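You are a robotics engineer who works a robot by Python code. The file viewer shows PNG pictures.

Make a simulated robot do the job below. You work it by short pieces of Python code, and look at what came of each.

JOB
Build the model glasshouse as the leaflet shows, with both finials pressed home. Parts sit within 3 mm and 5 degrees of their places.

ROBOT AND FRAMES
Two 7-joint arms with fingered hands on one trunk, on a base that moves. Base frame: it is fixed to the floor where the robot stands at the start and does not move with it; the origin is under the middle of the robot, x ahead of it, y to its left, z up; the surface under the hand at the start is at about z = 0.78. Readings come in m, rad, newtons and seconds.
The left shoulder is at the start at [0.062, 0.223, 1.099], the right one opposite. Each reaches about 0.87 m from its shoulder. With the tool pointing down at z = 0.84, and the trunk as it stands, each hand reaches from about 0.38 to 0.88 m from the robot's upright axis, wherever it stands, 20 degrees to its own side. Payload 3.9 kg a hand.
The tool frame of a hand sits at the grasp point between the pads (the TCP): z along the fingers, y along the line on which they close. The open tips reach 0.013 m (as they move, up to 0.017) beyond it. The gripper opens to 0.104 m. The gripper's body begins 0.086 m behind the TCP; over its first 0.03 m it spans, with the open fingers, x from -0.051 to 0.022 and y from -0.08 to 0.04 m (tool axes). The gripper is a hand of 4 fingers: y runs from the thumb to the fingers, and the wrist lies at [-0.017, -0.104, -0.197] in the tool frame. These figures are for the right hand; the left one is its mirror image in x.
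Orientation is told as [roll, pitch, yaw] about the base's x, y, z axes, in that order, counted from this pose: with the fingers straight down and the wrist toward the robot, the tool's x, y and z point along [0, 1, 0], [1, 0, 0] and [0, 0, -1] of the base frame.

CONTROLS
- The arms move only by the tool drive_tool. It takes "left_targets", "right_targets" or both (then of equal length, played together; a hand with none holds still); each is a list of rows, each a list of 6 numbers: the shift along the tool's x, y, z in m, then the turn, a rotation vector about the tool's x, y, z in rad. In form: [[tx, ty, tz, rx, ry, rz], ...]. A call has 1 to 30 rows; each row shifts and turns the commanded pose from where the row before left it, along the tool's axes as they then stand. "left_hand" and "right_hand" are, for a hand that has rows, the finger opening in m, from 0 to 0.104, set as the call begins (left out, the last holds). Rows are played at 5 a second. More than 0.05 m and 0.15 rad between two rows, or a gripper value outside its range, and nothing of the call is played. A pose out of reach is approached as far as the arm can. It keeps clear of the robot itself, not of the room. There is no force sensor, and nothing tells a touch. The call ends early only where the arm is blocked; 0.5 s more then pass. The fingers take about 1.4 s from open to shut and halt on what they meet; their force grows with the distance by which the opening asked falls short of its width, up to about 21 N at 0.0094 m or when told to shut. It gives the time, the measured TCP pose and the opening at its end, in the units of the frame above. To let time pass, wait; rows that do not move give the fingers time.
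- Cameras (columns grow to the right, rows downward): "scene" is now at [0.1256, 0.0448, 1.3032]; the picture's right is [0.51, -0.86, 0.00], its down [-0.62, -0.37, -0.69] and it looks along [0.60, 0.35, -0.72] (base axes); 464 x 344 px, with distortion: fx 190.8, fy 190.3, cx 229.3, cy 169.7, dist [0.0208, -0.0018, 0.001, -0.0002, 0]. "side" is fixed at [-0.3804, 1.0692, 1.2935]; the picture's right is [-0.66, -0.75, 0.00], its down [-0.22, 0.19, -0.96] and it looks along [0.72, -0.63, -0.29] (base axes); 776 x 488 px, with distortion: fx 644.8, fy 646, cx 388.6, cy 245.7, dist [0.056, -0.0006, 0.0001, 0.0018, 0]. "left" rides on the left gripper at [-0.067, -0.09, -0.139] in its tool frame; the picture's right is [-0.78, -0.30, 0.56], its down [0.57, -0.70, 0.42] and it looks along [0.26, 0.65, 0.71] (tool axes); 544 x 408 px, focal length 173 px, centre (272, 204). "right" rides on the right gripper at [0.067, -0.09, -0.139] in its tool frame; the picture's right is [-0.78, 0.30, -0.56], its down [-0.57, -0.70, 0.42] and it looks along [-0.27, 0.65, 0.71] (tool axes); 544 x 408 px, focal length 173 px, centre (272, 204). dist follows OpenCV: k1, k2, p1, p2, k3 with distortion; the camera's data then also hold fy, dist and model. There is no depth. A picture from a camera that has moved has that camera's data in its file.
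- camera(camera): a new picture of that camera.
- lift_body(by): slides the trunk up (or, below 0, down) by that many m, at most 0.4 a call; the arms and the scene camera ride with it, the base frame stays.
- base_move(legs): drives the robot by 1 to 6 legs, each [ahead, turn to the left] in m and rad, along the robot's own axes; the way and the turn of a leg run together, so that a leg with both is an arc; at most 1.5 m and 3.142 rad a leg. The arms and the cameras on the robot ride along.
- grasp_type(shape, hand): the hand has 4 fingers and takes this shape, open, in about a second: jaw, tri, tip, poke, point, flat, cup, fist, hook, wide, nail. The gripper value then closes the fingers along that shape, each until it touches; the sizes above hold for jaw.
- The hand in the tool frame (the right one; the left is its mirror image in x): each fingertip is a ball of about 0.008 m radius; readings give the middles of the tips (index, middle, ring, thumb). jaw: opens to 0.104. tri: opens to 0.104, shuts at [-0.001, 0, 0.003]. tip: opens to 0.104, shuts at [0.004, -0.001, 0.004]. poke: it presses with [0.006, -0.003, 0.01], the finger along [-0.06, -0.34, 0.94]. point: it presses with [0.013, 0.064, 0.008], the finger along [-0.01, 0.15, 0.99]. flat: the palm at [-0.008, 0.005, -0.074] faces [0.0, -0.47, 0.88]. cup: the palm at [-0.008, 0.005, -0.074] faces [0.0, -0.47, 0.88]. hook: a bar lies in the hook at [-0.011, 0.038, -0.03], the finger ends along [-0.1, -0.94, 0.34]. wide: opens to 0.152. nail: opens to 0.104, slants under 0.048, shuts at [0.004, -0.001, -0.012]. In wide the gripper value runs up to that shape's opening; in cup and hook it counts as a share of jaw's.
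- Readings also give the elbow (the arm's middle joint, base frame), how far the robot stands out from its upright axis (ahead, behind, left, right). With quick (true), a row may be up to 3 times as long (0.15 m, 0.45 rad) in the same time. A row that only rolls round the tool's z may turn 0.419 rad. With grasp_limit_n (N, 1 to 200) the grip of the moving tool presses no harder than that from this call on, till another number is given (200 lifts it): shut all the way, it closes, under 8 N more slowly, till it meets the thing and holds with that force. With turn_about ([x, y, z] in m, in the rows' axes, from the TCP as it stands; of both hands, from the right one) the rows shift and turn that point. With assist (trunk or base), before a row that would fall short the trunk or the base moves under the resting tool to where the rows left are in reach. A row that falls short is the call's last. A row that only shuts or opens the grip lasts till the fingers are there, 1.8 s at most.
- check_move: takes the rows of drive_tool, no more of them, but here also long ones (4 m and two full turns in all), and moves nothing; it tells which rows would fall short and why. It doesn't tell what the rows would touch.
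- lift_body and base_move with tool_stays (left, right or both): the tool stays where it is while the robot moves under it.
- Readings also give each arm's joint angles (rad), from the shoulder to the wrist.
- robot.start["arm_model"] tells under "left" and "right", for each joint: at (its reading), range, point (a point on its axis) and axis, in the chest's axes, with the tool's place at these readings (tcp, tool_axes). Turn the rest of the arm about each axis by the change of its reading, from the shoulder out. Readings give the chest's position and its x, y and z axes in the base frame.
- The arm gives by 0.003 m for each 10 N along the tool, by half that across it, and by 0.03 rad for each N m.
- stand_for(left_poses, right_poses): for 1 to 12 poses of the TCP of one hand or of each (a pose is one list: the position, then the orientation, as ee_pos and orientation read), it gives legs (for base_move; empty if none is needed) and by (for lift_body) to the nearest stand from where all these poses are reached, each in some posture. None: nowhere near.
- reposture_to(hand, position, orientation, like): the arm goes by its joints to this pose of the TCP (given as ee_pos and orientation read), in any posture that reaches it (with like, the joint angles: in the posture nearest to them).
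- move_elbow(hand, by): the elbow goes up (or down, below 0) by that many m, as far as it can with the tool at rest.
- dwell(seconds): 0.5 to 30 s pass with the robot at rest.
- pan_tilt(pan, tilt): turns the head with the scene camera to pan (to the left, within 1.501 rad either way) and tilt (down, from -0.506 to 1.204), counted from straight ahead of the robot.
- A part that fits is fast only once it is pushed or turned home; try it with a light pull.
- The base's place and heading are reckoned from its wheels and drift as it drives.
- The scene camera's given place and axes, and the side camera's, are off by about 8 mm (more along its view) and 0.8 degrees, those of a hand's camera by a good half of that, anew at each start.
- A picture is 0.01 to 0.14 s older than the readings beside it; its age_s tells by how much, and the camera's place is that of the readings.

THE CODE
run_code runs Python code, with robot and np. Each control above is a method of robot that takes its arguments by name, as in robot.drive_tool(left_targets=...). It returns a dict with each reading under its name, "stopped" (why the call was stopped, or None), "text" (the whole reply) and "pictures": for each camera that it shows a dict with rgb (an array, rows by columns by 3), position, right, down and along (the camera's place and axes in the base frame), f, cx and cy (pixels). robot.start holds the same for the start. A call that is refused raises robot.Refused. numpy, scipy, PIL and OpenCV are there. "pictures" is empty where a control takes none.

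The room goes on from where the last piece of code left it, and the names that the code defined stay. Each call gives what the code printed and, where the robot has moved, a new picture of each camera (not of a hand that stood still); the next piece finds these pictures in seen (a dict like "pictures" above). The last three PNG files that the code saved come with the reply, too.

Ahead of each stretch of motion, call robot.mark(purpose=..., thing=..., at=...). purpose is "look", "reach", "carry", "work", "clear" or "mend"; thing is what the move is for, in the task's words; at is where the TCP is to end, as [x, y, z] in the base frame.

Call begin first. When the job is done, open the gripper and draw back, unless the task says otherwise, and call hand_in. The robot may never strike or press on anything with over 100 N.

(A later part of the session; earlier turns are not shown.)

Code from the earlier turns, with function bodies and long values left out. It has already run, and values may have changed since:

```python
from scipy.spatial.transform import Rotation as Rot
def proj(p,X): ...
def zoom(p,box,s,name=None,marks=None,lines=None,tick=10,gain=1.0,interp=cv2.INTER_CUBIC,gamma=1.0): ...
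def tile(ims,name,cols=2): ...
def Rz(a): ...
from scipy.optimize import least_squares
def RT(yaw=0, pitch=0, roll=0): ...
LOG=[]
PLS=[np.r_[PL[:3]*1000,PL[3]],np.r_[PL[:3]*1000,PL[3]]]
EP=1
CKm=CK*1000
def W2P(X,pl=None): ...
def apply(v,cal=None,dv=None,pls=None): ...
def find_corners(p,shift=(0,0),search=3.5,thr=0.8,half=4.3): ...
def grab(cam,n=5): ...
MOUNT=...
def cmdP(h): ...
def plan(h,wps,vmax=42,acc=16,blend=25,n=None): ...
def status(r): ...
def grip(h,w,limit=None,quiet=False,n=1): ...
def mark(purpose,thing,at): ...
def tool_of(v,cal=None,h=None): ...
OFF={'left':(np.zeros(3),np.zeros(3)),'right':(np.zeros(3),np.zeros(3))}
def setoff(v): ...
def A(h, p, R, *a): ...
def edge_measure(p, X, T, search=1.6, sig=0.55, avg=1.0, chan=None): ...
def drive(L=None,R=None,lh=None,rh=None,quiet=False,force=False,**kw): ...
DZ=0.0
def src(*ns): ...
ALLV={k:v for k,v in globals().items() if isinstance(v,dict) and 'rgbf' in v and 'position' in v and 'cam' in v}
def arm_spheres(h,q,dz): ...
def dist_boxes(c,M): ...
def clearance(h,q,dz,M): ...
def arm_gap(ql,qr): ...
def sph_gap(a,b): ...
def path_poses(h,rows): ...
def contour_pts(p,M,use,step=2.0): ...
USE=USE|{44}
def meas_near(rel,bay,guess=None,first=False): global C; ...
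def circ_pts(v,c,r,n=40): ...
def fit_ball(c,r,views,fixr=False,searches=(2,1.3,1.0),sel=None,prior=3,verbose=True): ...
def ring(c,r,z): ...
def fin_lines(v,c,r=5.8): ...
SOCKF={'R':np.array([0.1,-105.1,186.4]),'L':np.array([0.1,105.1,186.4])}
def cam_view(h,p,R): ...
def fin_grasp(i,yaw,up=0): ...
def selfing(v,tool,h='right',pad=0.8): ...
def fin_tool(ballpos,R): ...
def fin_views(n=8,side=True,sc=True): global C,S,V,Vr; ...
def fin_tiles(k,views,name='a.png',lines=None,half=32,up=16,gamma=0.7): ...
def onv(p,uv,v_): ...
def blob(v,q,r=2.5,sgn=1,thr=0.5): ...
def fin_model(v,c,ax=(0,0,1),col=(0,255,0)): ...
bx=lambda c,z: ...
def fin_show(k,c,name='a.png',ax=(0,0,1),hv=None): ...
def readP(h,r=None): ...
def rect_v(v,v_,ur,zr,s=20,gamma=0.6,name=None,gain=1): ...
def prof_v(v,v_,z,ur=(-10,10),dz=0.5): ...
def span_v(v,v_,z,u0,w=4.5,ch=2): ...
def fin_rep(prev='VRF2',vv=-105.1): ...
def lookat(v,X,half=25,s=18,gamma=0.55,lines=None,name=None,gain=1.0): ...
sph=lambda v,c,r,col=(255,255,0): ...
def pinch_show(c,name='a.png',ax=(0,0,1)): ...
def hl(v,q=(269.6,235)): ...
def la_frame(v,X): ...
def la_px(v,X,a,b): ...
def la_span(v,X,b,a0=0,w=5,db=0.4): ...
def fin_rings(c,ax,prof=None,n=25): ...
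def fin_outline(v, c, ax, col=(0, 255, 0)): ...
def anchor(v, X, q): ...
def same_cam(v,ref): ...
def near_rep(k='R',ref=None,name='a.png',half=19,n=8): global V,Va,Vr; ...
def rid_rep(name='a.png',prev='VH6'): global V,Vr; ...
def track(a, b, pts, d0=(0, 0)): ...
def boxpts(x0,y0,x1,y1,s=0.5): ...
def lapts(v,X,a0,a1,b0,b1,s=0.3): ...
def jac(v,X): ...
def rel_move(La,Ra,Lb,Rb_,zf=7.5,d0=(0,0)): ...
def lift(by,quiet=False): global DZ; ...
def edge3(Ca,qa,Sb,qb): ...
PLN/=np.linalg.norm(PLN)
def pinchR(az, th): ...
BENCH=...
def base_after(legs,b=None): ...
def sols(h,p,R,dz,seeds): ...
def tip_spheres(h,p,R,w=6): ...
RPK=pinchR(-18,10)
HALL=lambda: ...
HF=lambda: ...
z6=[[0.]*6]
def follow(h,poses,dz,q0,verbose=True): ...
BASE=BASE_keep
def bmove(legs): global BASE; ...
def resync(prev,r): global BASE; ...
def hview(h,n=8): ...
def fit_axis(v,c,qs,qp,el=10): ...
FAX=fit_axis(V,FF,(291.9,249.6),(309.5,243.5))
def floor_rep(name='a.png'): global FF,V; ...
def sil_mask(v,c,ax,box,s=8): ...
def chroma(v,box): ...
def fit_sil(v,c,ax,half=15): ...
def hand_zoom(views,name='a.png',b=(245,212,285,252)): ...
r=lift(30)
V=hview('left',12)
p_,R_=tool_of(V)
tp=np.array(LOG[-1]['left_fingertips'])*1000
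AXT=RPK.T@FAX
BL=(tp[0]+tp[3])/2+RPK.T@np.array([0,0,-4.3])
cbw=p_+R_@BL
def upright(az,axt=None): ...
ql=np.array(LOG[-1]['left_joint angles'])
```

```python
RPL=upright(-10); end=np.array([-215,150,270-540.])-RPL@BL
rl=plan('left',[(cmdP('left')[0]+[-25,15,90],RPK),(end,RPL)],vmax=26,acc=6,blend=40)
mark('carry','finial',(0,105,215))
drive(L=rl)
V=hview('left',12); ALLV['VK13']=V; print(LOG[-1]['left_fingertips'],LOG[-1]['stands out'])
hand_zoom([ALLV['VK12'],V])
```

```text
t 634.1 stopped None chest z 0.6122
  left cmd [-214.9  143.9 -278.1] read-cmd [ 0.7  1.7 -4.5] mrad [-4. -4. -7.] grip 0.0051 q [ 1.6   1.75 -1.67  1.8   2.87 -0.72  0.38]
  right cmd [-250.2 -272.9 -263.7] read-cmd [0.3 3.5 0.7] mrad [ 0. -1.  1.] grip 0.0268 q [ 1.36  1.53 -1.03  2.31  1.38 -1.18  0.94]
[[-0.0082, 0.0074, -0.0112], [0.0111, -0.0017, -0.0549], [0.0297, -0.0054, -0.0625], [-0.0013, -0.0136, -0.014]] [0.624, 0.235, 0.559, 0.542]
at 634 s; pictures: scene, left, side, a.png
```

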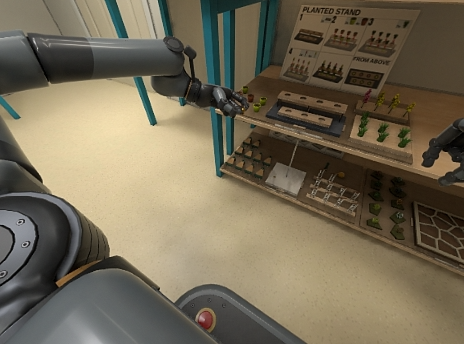

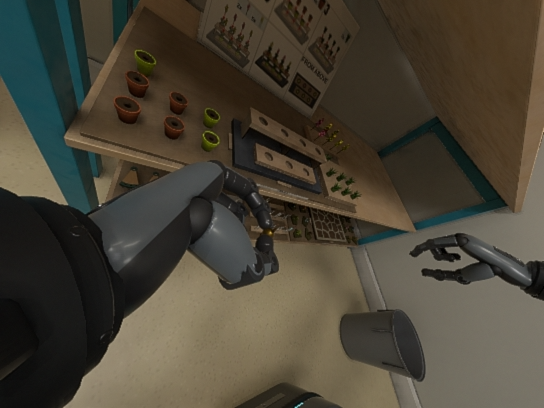

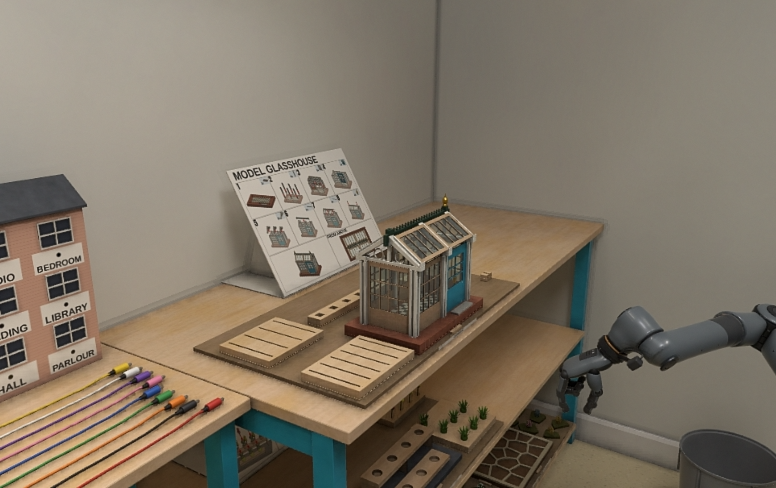

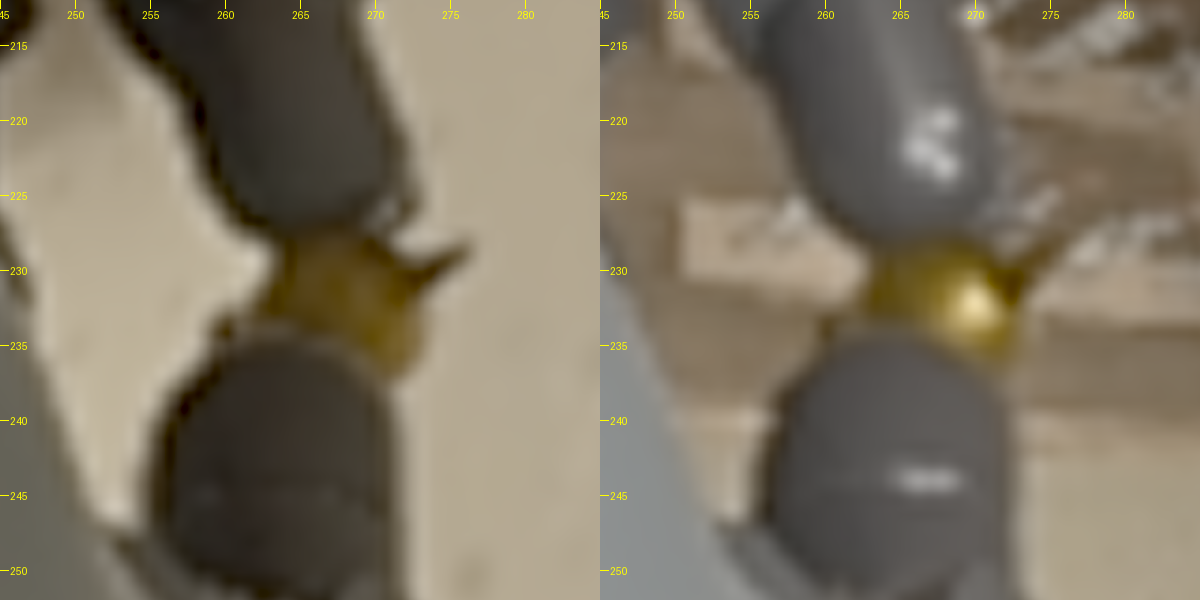

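```python
lift(400); lift(140)
V=hview('left',10); ALLV['VK14']=V; hand_zoom([ALLV['VK13'],V]); print(DZ,LOG[-1]['left_elbow'],W2P(np.array(LOG[-1]['left_elbow'])*1000))
ql=np.array(LOG[-1]['left_joint angles'])
Q,m=sols('left',*cmdP('left'),DZ,[[0.3,1.2,0.05,1.88,1.95,-1.1,0.98]]); print(Q,m,arm_spheres('left',Q[0],DZ)[1][3],arm_spheres('left',ql,DZ)[1][3])
```

```text
t 639.6 stopped None chest z 1.0139
  left cmd [-214.9  143.9  121.9] read-cmd [-0.1  0.2 -4.6] mrad [-0. -4. -6.] grip 0.0051 q [ 1.61  1.75 -1.68  1.81  2.87 -0.72  0.38]
  right cmd [-250.2 -272.9  136.3] read-cmd [-0.1  4.1 -1.5] mrad [ 0. -1.  3.] grip 0.0268 q [ 1.36  1.53 -1.04  2.31  1.38 -1.18  0.94]
t 641.8 stopped None chest z 1.1532
  left cmd [-214.9  143.9  261.9] read-cmd [ 0.5  1.2 -4.8] mrad [-4. -4. -6.] grip 0.0051 q [ 1.6   1.75 -1.67  1.8   2.87 -0.72  0.38]
  right cmd [-250.2 -272.9  276.3] read-cmd [-0.   3.3 -1.1] mrad [ 0. -1.  1.] grip 0.0268 q [ 1.36  1.53 -1.03  2.32  1.38 -1.18  0.94]
0.05600000000000005 [-0.2428, 0.4471, 1.2582] [-624.4262  385.407   446.2744]
[[ 0.267   1.1819  0.0727  1.8867  1.9301 -1.0976  0.9872]] [0.6266] [-628.6752  382.3038  247.6416] [-626.4597  383.3688  443.9049]
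at 642 s; pictures: scene, right, left, side, a.png
```

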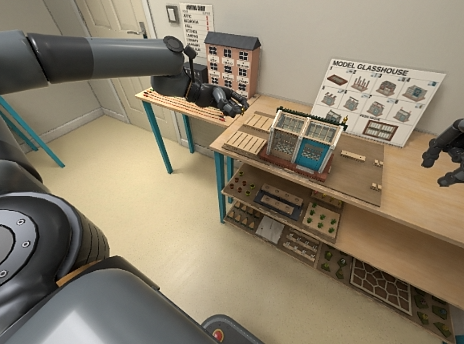

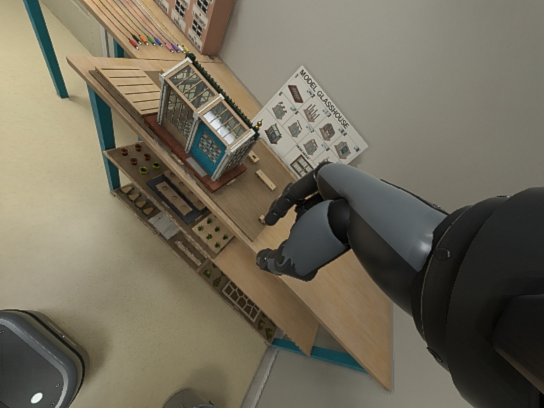

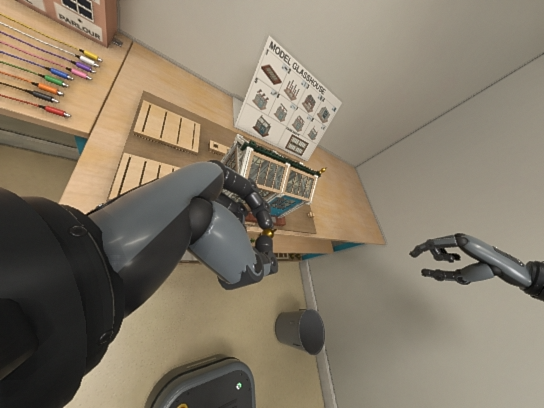

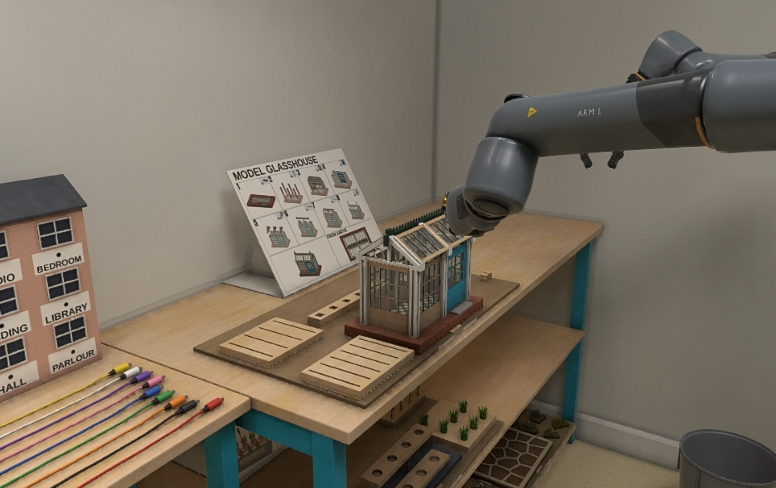

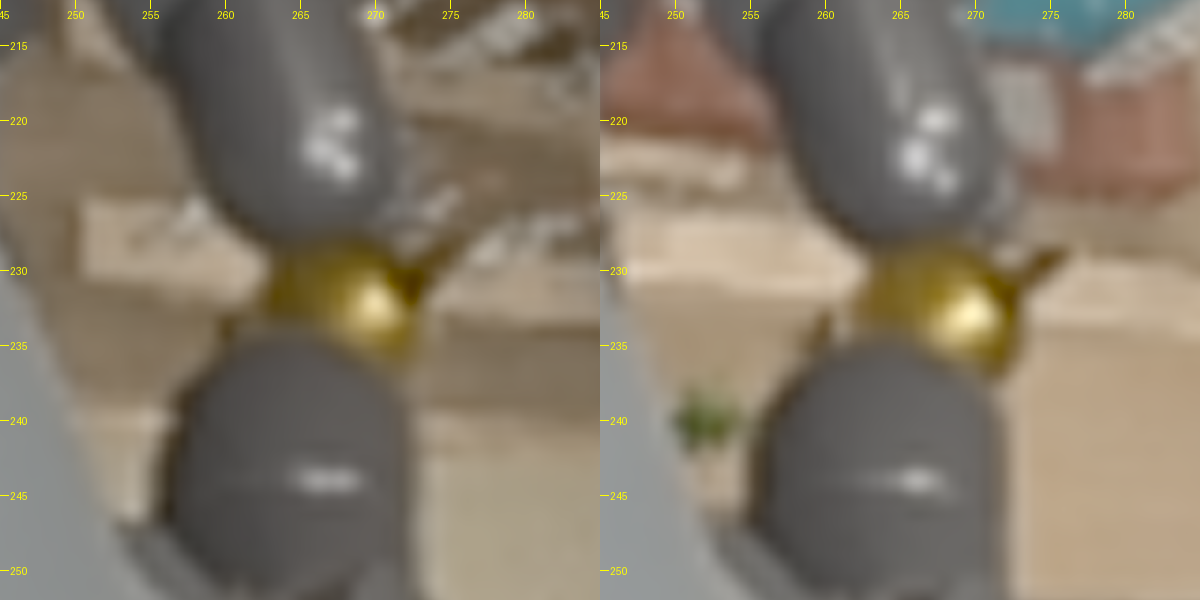

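```python
BNOW=(BASE[0].copy(),float(BASE[1])); qr=np.array(LOG[-1]['right_joint angles'])
pl_=SOCKF['L']+[0,0,10.5]-RPL@BL
obs={'ridge':(np.array([-2,-8,228.]),RT(64,-28)),'far63':(np.array([56,5,221.]),RT(88,-28)),'near63':(np.array([-56,5,221.]),RT(45,-28)),'near45':(np.array([-85,20,215.]),RT(25,-28))}
for legs in ([(0.215,0)],[(0.25,0)],[(0.24,0.15)],[(0.25,0.3)]):
    BASE=base_after(legs,BNOW); print(legs,np.round(W2P(np.r_[BASE[0]*1000,0])))
    Ql,m=sols('left',pl_,RPL,DZ,[[0.3,1.2,0.05,1.88,1.95,-1.1,0.98]]); print('  left',np.round(m,2),np.round(Ql,2))
    for k,(cp,R_) in obs.items():
        p_=cp-R_@MOUNT['right'][0]; Q,m=sols('right',p_,R_,DZ,[[1.25,0.92,-1.21,1.48,2.16,-0.47,-0.74]]); sp=tip_spheres('right',p_,R_,28)
        if len(Q) and len(Ql): print('  ',k,np.round(p_),np.round(m,2),np.round(Q[0],2),'px',np.round(proj(cam_view('right',p_,R_),SOCKF['L'])[0]),'house',round(min(dist_boxes(c,HF())-r_ for c,r_ in sp)),'lh',round(sph_gap(sp,tip_spheres('left',pl_,RPL))),clearance('right',Q[0],DZ,HF()),round(arm_gap(Ql[0],Q[0])[0]))
        else: print('  ',k,'none')
BASE=BNOW
```

```text
[(0.215, 0)] [-568. -105. -812.]
  left [0.56] [[ 0.22  1.12 -0.09  1.95  1.81 -0.93  0.97]]
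   ridge [122.  92. 147.] [0.76] [ 1.37  0.36 -1.25  1.16  1.59 -0.38 -0.2 ] px [156. 128.] house 21 lh 56 {'upper': 247, 'fore': 39, 'j6': 41, 'wrist': 42, 'cam': 21} 187
   far63 none
   near63 [ 94.  60. 140.] [0.02] [ 2.23  0.14 -2.4   1.45  2.84  0.41 -0.03] px [195. 137.] house -2 lh 50 {'upper': 335, 'fore': 66, 'j6': 14, 'wrist': 15, 'cam': 47} 172
   near45 none
[(0.25, 0)] [-533. -105. -812.]
  left [0.44] [[ 0.07  1.16  0.01  2.08  1.83 -0.9   0.99]]
   ridge [122.  92. 147.] [0.7] [ 1.79  0.44 -1.87  1.37  1.97  0.05  0.  ] px [156. 128.] house 21 lh 56 {'upper': 276, 'fore': 40, 'j6': 37, 'wrist': 42, 'cam': 21} 187
   far63 none
   near63 none
   near45 none
[(0.24, 0.15)] [-544.  -87. -812.]
  left [0.54] [[ 0.46  1.05 -0.36  1.97  1.75 -0.89  1.04]]
   ridge [122.  92. 147.] [0.58] [ 1.83  0.68 -1.98  1.54  2.17  0.12 -0.16] px [156. 128.] house 21 lh 56 {'upper': 283, 'fore': 49, 'j6': 40, 'wrist': 42, 'cam': 21} 187
   far63 [128. 147. 140.] [0.67] [ 1.25  0.27 -0.76  0.86  1.86 -0.91 -0.98] px [133. 100.] house 38 lh 50 {'upper': 150, 'fore': 36, 'j6': 103, 'wrist': 87, 'cam': 38} 189
   near63 none
   near45 none
[(0.25, 0.3)] [-536.  -68. -812.]
  left [0.61] [[ 0.71  0.92 -0.62  1.9   1.7  -0.85  1.08]]
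   ridge [122.  92. 147.] [0.45] [ 1.9   0.96 -2.11  1.75  2.35  0.19 -0.33] px [156. 128.] house 21 lh 56 {'upper': 290, 'fore': 58, 'j6': 43, 'wrist': 42, 'cam': 21} 187
   far63 [128. 147. 140.] [1.03] [ 1.04  0.63 -0.75  1.29  1.83 -0.83 -0.79] px [133. 100.] house 38 lh 50 {'upper': 152, 'fore': 28, 'j6': 107, 'wrist': 87, 'cam': 38} 189
   near63 none
   near45 none
at 642 s; pictures: none, as the robot has not moved
```

```python
mark('carry','finial',(0,105,215))
r=bmove([[0.24,0.2]]); resync(LOG[-2],LOG[-1]); print(cmdP('left')[0],cmdP('right')[0],BASE)
V=hview('left',10); ALLV['VK15']=V; Vr=hview('right',10); C=grab('scene',8)
hand_zoom([ALLV['VK14'],V],'b.png')
def house_lines(): 
    o=[]
    for s in (-1,1): o.append(np.array([[s*78.6,-131.5,0],[s*78.6,131.5,0]])); o.append(np.array([[-78.6,s*131.5,0],[78.6,s*131.5,0]]))
    o+=[bx(SOCKF[k],186.4) for k in 'LR']; o.append(np.array([SOCKF['L'],SOCKF['R']])); return o
tile([zoom(Vr,(0,0,544,408),1.6,tick=0,lines=house_lines()),zoom(V,(0,0,544,408),1.6,tick=0,lines=house_lines())],'a.png')
```

```text
t 644.2 stopped None chest z 1.1536
  left cmd [-41.8 266.5 261.9] read-cmd [ 0.9  5.4 -3.9] mrad [-1. -4. -6.] grip 0.0051 q [ 1.6   1.75 -1.67  1.81  2.87 -0.72  0.38]
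  right cmd [   5.2 -149.1  276.3] read-cmd [1.  7.5 1. ] mrad [ 0. -1.  2.] grip 0.0268 q [ 1.36  1.53 -1.03  2.31  1.38 -1.18  0.94]
[-0.252  -0.0683  0.282 ] [-0.0335  0.0143  0.479 ]
[-41.3049 270.7154 262.8309] [   6.3281 -144.8917  278.4   ] (array([-0.0353,  0.0194]), np.float64(0.4826282205910463))
at 644 s; pictures: scene, right, left, side, b.png, a.png
```

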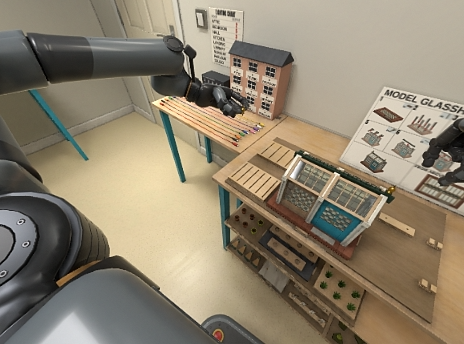

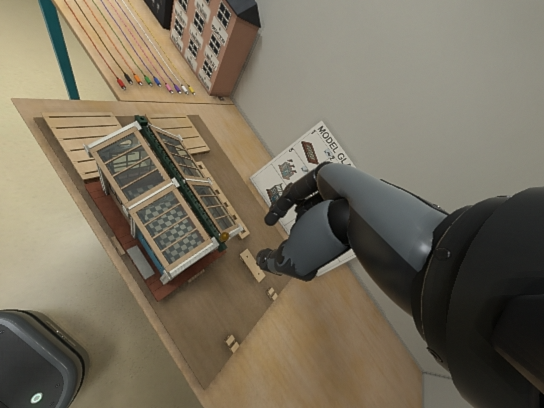

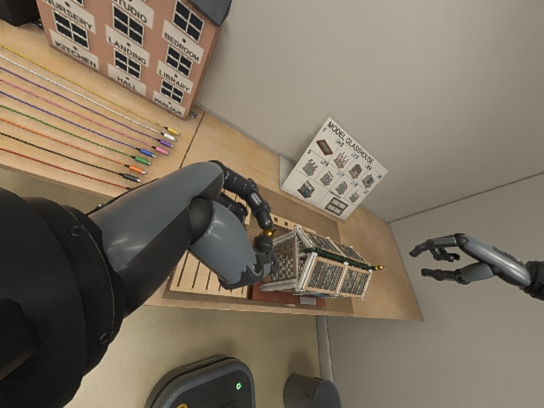

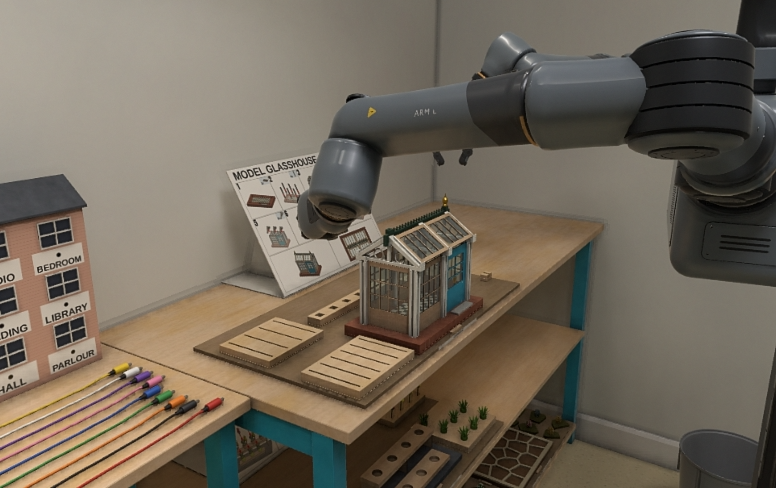

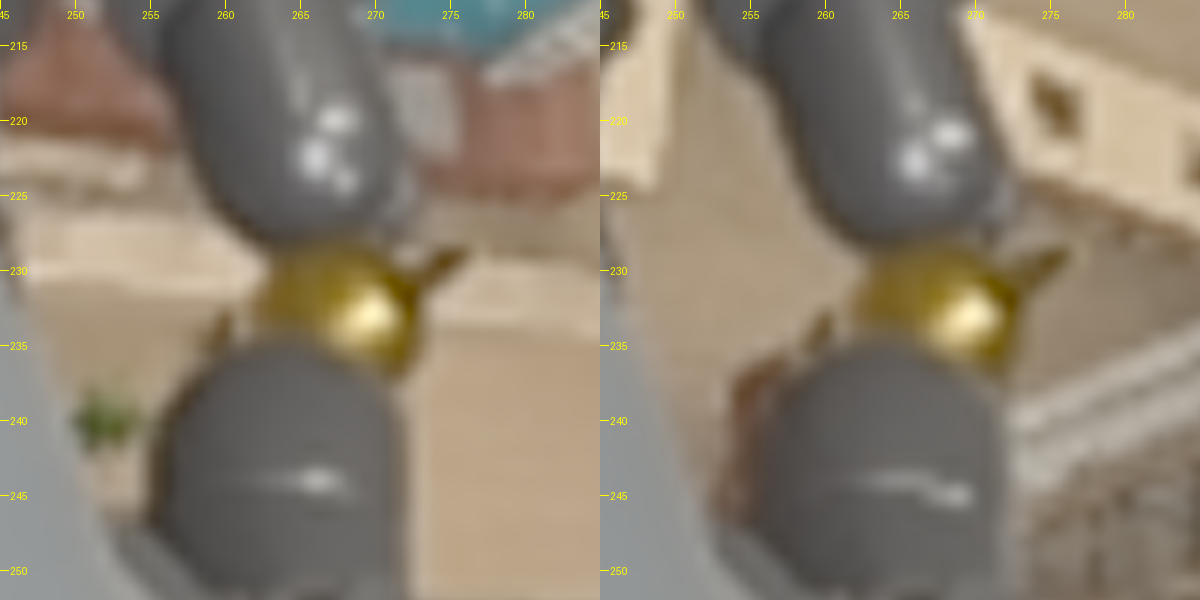

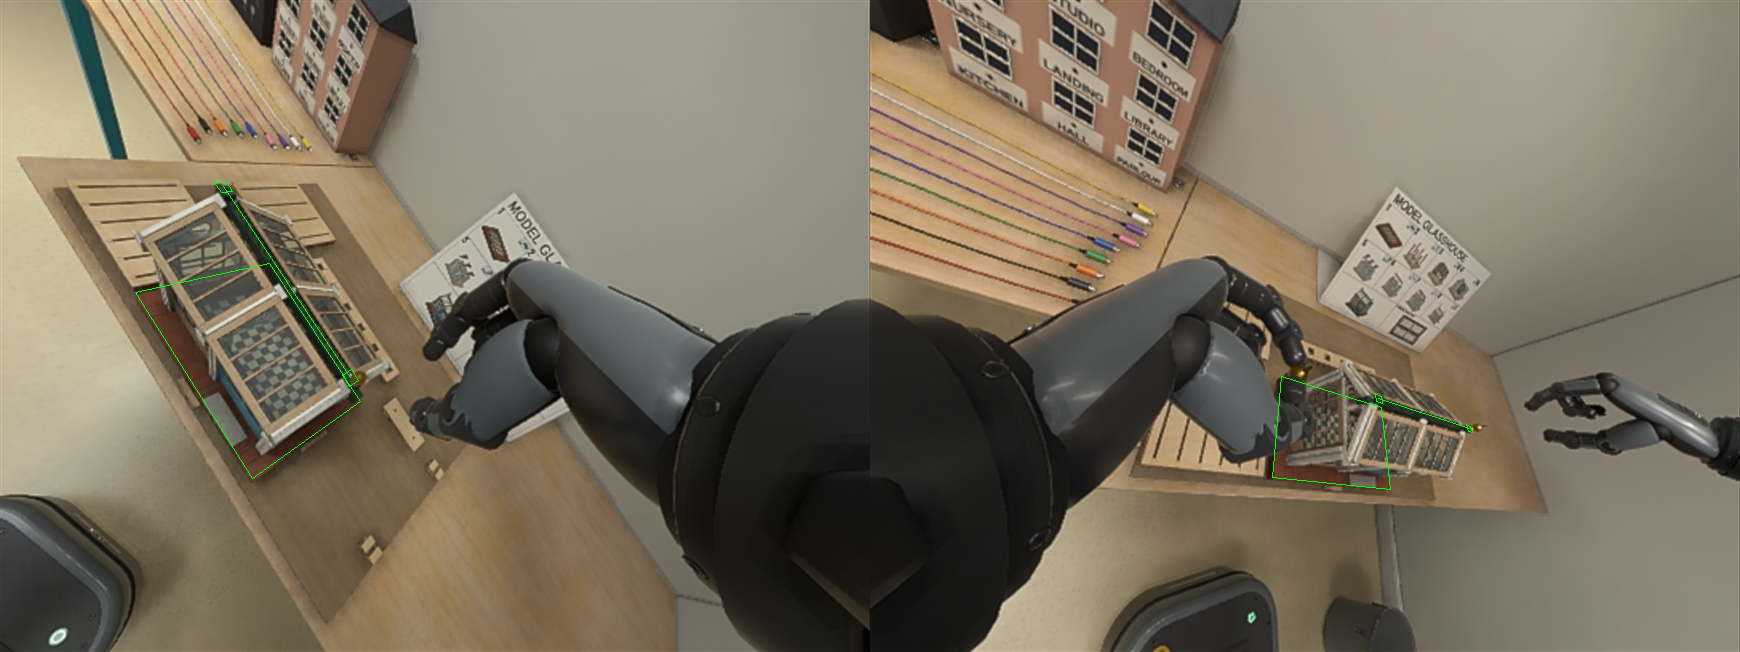

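```python
PLS.append(PLS[EP].copy()); EP=len(PLS)-1
Vr=hview('right',12); V=hview('left',12); C=grab('scene',10)
for v in (Vr,V,C): v['ck']=find_corners(v,search=4.5,thr=0.75); print(v['cam'],len(v['ck']),np.round(np.median(v['ck'][:,5:7],0),1) if len(v['ck']) else '')
def fit_plate(views,searches=(3,2,1.3,1.0)):
    for s in searches:
        D=[]
        for v in views:
            X,T,N,G=contour_pts(v,HALL(),USE); q,n,st,ca,cb=edge_measure(v,X,T,search=s); k=st>6; D.append((v,X[k],q[k],n[k]))
        pl0=PLS[EP].copy()
        def res(d):
            pls=list(PLS); pls[EP]=pl0+[d[0],d[1],0,d[2]]; o=[]
            for i,(v,X,q,n) in enumerate(D):
                dv=d[3+6*i:9+6*i]; u=apply(v,dv=dv,pls=pls); e=((proj(u,X)-q)*n).sum(1)/0.6; o+=[np.sign(e)*np.sqrt(np.log1p(e*e))*0.5,dv[:3]/1.0,dv[3:]/0.002]
                ck=v['ck']
                if len(ck): e=((proj(u,np.c_[ck[:,0]*CKm[0],ck[:,1]*CKm[1],np.zeros(len(ck))])-ck[:,2:4])/0.3).ravel(); o.append(np.sign(e)*np.sqrt(np.log1p(e*e)))
            return np.concatenate(o)
        r_=least_squares(res,np.r_[0,0,0,np.concatenate([v['dv'] for v in views])],x_scale=[1,1,.003]+[1,1,1,.003,.003,.003]*len(views)); d=r_.x
        PLS[EP]=pl0+[d[0],d[1],0,d[2]]
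        for i,v in enumerate(views): v['dv']=d[3+6*i:9+6*i]; v.update(apply(v))
    print('plate shift',PLS[EP]-PLS[EP-1],[np.round(v['dv']*[1,1,1,1e3,1e3,1e3],1) for v in views])
fit_plate([Vr,V,C]); setoff(Vr); setoff(V)
tile([zoom(Vr,(70,100,260,310),4,tick=0,lines=house_lines()),zoom(V,(230,190,420,400),4,tick=0,lines=house_lines())],'a.png')
```

```text
right 58 [-0.3 -2.1]
left 35 [ 0.5 -0.4]
scene 51 [-0.2 -0.7]
plate shift [ 1.5227 -1.7923  0.      0.0032] [array([-1.2,  0.2,  0.4,  2.3,  4.1, -1.3]), array([ 0.2, -0.2,  0. ,  0.2,  1.6, -0.8]), array([ 0.6,  0.2,  0.1, -0.1,  1.6, -0.8])]
right tool [   5.39 -139.76  276.64] off [ 0.46  3.   -1.76] [-0.6 -6.1  1.1]
left tool [-41.08 273.14 258.02] off [ 0.3   0.14 -4.81] [-4.5 -6.  -5.3]
at 644 s; pictures: a.png
```

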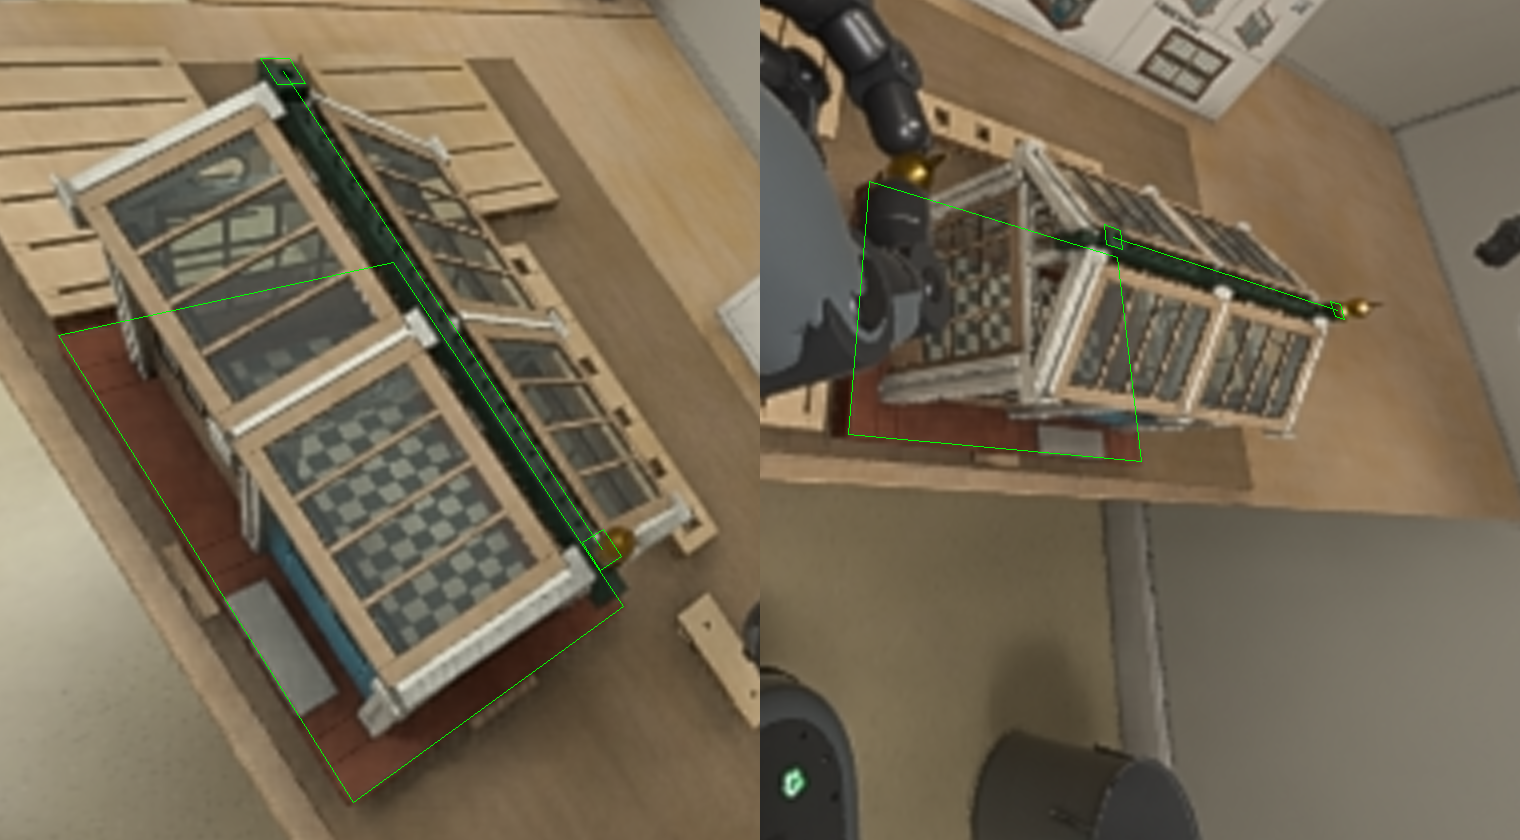

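```python
mark('carry','finial',(0,105,222))
r=robot.move_elbow(hand='left',by=-0.13); status(r)
ql=np.array(LOG[-1]['left_joint angles']); qr=np.array(LOG[-1]['right_joint angles'])
OFF['left']=(np.array([0.3,0.3,-3.5]),np.zeros(3)); OFF['right']=(np.array([0.4,1.5,-0.5]),np.zeros(3))
RPL=upright(-10); ph=SOCKF['L']+[0,0,37]-RPL@BL
wl=[A('left',ph+[-4,25,22],RPL),A('left',ph,RPL,8)]
R_=RT(64,-28); PRID2=(np.array([-2,-8,229.])-R_@MOUNT['right'][0],R_)
wr=[((110,-40,255),RT(42,-12)),A('right',PRID2[0]+[8,-8,25],RT(62,-27),18),A('right',*PRID2,10)]
rl=plan('left',wl,vmax=18,acc=5,blend=12); rr=plan('right',wr,vmax=28,acc=8,blend=[40,10]); n=max(len(rl),len(rr)); print(len(rl),len(rr))
PLl=path_poses('left',rl+z6*(n-len(rl))); PRr=path_poses('right',rr+z6*(n-len(rr))); ol=follow('left',PLl,DZ,ql); or_=follow('right',PRr,DZ,qr)
for (a,Ra),(b,Rb_),o1,o2 in zip(PLl,PRr,ol,or_):
    s1=tip_spheres('left',a+OFF['left'][0],Ra,6); s2=tip_spheres('right',b,Rb_,28)
    print(round(min(dist_boxes(c,HF())-r_ for c,r_ in s1)),round(min(dist_boxes(c,HF())-r_ for c,r_ in s2)),round(sph_gap(s1,s2)),min(clearance('right',o2[0],DZ,HF()).values()),round(o1[2],2),round(o2[2],2),end=' | ')
print(robot.check_move(left_targets=rl+z6*(n-len(rl)),right_targets=rr+z6*(n-len(rr)))['text'][:100])
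```

```text
t 646.7 stopped None chest z 1.1513
  left cmd [-41.4 273.  262.8] read-cmd [ 0.3  1.7 -4.2] mrad [-3. -4. -3.] grip 0.0053 q [ 0.29  1.43 -0.09  1.87  2.2  -0.92  0.85]
  right cmd [   4.9 -142.8  278.4] read-cmd [ 0.8  3.7 -2.2] mrad [-0.  1.  1.] grip 0.0268 q [ 1.36  1.53 -1.03  2.31  1.38 -1.18  0.94]
16 19
160 57 369 177 0.63 0.21 | 153 58 354 172 0.62 0.24 | 141 51 330 164 0.61 0.29 | 126 46 299 155 0.59 0.35 | 110 53 268 147 0.58 0.43 | 95 69 239 141 0.58 0.51 | 81 85 211 135 0.57 0.57 | 68 89 185 128 0.57 0.61 | 56 84 160 120 0.57 0.64 | 48 74 135 110 0.58 0.67 | 44 66 116 100 0.58 0.7 | 40 59 103 86 0.58 0.74 | 35 57 89 72 0.57 0.78 | 28 54 78 59 0.57 0.82 | 21 53 70 47 0.57 0.87 | 18 46 64 38 0.57 0.89 | 18 36 58 29 0.57 0.9 | 18 27 53 21 0.57 0.91 | 18 23 52 17 0.57 0.91 | every row is in reach
left fingertips at the last pose, as now bent (base frame): [[0.447, 0.36, 1.0
at 647 s; pictures: scene, side
```

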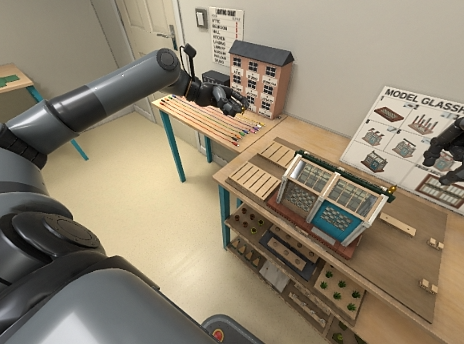

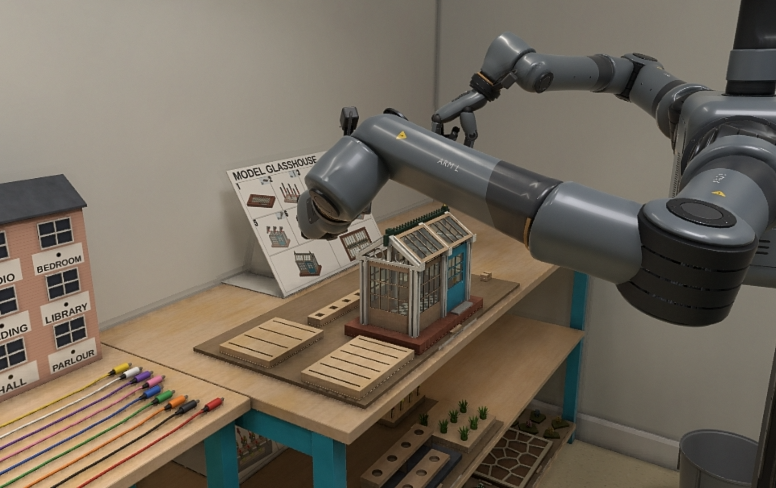

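```python
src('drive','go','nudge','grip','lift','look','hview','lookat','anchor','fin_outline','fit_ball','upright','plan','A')
print(len(rl),len(rr)); print(cmdP('left'),cmdP('right'))
```

```text
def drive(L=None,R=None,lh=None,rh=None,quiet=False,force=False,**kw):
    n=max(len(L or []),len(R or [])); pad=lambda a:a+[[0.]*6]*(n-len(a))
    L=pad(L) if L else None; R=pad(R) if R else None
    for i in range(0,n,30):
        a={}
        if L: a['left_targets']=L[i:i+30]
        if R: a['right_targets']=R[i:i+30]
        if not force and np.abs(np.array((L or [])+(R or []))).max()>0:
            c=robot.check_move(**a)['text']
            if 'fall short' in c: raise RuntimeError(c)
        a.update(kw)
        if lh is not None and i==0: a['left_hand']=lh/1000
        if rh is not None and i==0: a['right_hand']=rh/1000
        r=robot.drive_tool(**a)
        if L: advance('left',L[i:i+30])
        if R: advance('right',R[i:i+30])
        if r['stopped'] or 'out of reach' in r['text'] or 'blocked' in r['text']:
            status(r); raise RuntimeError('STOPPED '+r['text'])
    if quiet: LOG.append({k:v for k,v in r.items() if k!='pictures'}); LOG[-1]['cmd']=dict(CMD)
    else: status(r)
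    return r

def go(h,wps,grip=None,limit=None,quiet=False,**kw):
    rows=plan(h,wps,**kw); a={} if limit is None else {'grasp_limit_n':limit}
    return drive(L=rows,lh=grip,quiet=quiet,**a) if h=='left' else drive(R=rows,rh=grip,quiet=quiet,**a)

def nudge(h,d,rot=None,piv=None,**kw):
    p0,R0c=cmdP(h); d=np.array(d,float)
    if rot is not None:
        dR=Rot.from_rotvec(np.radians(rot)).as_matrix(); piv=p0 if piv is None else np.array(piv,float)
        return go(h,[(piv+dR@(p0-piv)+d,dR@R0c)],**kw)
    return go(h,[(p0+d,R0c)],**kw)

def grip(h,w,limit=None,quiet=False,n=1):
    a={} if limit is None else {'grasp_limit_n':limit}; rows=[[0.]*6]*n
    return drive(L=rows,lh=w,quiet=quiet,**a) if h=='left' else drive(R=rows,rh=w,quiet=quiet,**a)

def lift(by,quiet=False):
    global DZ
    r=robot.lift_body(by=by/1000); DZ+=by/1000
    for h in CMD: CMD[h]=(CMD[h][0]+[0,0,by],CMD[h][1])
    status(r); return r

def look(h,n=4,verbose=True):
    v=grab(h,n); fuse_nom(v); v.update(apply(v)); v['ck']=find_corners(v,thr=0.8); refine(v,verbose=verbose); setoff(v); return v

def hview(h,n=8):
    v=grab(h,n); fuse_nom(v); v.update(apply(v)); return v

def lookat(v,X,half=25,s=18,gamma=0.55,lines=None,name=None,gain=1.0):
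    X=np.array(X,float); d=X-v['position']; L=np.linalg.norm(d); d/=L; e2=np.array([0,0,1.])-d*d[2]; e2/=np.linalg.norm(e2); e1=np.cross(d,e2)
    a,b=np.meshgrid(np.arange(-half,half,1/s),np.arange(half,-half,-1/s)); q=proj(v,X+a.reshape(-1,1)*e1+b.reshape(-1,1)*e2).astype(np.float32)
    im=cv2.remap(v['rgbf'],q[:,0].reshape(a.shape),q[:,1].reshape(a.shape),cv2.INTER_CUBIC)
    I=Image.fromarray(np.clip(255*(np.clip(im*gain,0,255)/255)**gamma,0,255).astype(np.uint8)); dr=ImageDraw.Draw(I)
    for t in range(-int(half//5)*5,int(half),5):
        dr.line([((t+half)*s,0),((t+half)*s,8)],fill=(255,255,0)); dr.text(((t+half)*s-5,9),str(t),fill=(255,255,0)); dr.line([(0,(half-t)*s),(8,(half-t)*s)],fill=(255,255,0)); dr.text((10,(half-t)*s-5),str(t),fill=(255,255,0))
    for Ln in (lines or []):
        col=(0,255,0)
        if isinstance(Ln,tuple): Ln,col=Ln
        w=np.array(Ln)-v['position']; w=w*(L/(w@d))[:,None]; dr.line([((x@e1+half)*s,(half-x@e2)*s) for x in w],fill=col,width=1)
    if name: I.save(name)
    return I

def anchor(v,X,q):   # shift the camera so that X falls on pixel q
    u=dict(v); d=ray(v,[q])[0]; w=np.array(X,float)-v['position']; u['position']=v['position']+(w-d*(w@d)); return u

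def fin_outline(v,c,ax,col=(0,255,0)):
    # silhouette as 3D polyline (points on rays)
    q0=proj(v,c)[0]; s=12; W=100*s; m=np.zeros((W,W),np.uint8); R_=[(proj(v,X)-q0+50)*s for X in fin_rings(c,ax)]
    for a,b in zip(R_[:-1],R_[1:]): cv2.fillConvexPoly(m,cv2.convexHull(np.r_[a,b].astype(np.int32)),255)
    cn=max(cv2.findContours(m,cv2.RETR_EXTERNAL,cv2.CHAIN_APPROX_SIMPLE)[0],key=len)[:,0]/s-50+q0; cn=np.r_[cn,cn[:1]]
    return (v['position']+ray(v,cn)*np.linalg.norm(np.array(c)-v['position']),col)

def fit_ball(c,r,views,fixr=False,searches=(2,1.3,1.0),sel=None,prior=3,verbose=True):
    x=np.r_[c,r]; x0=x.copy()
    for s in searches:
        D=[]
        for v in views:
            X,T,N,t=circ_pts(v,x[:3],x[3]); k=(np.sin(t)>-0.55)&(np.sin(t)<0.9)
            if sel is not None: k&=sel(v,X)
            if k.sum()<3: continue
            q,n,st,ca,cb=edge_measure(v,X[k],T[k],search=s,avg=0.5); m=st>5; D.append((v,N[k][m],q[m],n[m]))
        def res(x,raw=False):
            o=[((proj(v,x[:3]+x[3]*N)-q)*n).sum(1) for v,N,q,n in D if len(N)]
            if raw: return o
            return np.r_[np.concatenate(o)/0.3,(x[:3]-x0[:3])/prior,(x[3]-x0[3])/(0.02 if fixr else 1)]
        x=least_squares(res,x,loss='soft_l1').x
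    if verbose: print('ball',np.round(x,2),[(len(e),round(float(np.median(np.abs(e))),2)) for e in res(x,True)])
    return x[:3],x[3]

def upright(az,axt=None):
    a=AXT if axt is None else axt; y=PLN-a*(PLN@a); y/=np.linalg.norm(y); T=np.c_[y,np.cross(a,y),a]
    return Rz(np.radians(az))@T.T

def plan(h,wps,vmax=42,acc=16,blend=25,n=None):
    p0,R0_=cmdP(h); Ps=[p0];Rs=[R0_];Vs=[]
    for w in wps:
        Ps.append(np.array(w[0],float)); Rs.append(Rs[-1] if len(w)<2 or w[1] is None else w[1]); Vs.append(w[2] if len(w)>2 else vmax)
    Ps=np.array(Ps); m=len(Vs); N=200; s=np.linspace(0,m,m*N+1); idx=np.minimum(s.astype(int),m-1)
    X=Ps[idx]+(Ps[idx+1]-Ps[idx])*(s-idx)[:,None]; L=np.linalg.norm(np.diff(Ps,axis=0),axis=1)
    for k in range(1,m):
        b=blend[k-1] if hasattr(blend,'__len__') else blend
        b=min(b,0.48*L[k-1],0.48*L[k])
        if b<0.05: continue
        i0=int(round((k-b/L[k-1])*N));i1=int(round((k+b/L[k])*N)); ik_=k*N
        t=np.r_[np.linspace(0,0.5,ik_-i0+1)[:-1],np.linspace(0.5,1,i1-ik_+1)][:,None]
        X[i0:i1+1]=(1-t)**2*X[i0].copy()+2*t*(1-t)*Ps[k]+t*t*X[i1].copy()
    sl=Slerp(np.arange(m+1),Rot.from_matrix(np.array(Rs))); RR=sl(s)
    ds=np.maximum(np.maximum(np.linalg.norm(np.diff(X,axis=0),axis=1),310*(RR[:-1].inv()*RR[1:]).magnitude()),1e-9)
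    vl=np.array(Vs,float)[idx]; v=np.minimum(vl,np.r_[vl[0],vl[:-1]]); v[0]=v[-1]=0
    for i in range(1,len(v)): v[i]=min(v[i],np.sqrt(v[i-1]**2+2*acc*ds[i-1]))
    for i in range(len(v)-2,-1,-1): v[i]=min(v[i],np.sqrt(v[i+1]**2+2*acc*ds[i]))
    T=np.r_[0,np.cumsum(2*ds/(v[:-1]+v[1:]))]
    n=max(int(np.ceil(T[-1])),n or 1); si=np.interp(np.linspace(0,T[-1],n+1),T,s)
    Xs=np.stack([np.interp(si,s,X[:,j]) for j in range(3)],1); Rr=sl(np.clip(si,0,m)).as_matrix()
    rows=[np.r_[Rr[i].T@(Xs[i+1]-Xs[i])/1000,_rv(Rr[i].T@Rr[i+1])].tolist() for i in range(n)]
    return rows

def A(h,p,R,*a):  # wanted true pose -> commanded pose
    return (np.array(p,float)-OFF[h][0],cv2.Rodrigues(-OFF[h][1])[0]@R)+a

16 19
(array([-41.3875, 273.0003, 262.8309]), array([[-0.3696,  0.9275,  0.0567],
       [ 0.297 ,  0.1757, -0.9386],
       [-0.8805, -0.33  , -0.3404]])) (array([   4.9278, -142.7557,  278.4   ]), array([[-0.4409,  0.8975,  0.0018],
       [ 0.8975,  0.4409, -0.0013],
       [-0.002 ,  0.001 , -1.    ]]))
at 647 s; pictures: none, as the robot has not moved
```

```python
pl_=path_poses('left',rl); pr_=path_poses('right',rr)
ql_=LOG[-1]['left_joint angles']; qr_=LOG[-1]['right_joint angles']
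fl_=follow('left',pl_,DZ,ql_); fr_=follow('right',pr_,DZ,qr_)
M_=HF()
for i in range(19):
    a=pl_[min(i,15)]; b=pr_[i]; fa=fl_[min(i,15)]; fb=fr_[i]
    hl=min(dist_boxes(c,M_)-r for c,r in tip_spheres('left',a[0],a[1],6)); hr=min(dist_boxes(c,M_)-r for c,r in tip_spheres('right',b[0],b[1],27))
    print(i,np.round(a[0]),np.round(a[0]+a[1]@BL),round(hl),round(fa[2],2),'|',np.round(b[0]),round(hr),round(fb[2],2),clearance('right',fb[0],DZ,M_),'gap',round(sph_gap(tip_spheres('left',*a),tip_spheres('right',b[0],b[1],27))),np.round(arm_gap(fa[0],fb[0])[0]))
print(np.round(fr_[-1][0],2),np.round(fl_[-1][0],2)); print(clearance('left',fl_[-1][0],DZ,M_))
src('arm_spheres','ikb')
```

```text
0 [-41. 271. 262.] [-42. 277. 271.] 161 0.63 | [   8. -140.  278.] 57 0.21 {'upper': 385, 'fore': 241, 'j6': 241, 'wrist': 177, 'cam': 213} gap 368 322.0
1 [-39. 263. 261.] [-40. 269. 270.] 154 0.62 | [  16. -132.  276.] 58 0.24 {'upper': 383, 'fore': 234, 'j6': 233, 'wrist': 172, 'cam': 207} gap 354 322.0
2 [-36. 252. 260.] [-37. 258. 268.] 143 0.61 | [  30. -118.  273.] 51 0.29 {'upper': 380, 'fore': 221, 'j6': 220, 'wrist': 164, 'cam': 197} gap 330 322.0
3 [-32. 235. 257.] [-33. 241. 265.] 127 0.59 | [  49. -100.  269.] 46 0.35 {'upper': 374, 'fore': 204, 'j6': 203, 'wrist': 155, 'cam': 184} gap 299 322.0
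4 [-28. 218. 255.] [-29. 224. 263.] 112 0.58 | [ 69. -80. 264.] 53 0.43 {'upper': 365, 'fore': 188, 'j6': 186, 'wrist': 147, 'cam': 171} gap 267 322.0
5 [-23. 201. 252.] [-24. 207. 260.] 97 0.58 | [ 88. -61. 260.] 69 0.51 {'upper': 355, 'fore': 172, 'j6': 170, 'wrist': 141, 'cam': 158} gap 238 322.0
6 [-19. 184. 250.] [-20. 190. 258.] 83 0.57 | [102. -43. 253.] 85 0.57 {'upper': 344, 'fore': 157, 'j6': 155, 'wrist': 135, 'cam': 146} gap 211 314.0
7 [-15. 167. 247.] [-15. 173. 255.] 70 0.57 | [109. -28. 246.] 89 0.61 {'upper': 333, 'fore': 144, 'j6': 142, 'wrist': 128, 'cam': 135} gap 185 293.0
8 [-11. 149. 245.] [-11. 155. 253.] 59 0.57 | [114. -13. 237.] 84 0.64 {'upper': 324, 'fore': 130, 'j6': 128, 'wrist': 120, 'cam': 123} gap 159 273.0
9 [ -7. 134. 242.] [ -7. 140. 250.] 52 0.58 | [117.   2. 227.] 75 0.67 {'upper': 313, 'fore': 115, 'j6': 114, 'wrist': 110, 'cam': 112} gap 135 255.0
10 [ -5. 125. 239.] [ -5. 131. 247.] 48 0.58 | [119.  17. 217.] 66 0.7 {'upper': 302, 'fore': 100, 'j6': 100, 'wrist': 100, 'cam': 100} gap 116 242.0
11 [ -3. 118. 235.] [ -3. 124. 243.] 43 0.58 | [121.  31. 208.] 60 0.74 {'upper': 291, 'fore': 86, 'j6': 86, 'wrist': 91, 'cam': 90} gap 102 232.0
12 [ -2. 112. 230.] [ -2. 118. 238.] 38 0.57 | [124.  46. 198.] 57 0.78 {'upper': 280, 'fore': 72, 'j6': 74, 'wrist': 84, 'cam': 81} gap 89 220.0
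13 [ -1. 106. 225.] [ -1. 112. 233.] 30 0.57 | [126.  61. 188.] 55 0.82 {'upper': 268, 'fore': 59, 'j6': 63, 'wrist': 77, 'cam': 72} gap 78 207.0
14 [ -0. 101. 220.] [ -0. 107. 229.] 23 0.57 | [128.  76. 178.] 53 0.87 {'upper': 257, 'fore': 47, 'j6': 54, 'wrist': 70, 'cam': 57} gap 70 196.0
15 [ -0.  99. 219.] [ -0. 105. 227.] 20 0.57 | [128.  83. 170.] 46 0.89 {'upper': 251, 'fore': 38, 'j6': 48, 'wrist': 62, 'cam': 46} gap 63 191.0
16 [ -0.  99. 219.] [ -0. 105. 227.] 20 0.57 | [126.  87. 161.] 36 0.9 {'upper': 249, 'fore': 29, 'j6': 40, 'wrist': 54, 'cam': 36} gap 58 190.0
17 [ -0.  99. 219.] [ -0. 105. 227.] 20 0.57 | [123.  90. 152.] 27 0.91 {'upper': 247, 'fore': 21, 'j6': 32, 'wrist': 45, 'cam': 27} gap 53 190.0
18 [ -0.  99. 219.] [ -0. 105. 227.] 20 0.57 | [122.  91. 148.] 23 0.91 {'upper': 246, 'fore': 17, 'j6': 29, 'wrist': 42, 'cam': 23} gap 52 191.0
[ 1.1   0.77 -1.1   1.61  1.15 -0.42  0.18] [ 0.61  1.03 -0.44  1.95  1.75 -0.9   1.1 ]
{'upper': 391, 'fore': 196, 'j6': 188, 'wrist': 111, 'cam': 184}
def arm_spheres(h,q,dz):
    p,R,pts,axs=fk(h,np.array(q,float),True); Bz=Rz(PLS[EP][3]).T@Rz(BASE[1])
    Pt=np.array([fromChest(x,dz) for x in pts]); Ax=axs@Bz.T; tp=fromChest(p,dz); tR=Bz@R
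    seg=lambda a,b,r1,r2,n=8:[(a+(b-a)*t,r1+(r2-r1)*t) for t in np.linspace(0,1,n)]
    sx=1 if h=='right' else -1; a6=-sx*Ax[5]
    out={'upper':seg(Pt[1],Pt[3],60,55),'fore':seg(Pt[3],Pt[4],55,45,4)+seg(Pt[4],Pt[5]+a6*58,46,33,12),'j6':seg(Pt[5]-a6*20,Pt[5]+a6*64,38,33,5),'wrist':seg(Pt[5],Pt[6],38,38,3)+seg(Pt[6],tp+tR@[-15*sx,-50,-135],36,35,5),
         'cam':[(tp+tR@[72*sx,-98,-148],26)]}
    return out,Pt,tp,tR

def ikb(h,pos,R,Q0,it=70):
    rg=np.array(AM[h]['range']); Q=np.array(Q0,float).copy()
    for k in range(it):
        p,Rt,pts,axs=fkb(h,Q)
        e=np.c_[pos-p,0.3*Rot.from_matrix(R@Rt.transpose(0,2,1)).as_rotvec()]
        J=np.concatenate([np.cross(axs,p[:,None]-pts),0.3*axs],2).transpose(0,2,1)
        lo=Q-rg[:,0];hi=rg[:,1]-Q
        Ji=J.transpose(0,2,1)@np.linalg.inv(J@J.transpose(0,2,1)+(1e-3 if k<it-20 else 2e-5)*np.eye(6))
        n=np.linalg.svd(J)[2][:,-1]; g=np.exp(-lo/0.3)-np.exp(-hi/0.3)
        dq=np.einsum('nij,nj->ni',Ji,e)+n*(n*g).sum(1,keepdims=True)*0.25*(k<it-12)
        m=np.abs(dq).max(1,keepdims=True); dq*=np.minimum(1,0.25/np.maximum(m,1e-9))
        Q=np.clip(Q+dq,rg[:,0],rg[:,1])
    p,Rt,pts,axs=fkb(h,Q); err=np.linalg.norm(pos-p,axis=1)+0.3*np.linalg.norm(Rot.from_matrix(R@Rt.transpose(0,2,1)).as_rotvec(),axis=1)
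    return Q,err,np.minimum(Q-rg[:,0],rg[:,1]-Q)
at 647 s; pictures: none, as the robot has not moved
```

```python
for i in range(12,19):
    p_,R_=pr_[i]; v_=cam_view('right',p_+OFF['right'][0],R_); print(i,np.round(v_['position']),np.round(proj(v_,[SOCKF['L'],np.array(SOCKF['L'])+[0,0,37]])),np.round(np.linalg.norm(v_['position']-SOCKF['L'])))
print(np.round(Rot.from_matrix(pr_[14][1]).as_rotvec(),2)); print(LOG[-1]['right_joint angles'],LOG[-1]['right_elbow'] if 'right_elbow' in LOG[-1] else LOG[-1].keys())
```

```text
12 [ -7. -28. 292.] [[118. 171.]
 [132. 128.]] 170.0
13 [ -3. -21. 278.] [[119. 167.]
 [137. 119.]] 156.0
14 [  1. -14. 264.] [[120. 161.]
 [142. 107.]] 142.0
15 [  2. -11. 253.] [[126. 153.]
 [151.  94.]] 133.0
16 [  1.  -9. 243.] [[137. 143.]
 [165.  82.]] 127.0
17 [ -1.  -8. 233.] [[150. 134.]
 [181.  69.]] 123.0
18 [ -2.  -8. 229.] [[155. 130.]
 [187.  64.]] 121.0
[0.75 2.86 0.66]
[1.365, 1.532, -1.035, 2.313, 1.382, -1.183, 0.937] [0.3716, -0.3014, 1.2344]
at 647 s; pictures: none, as the robot has not moved
```

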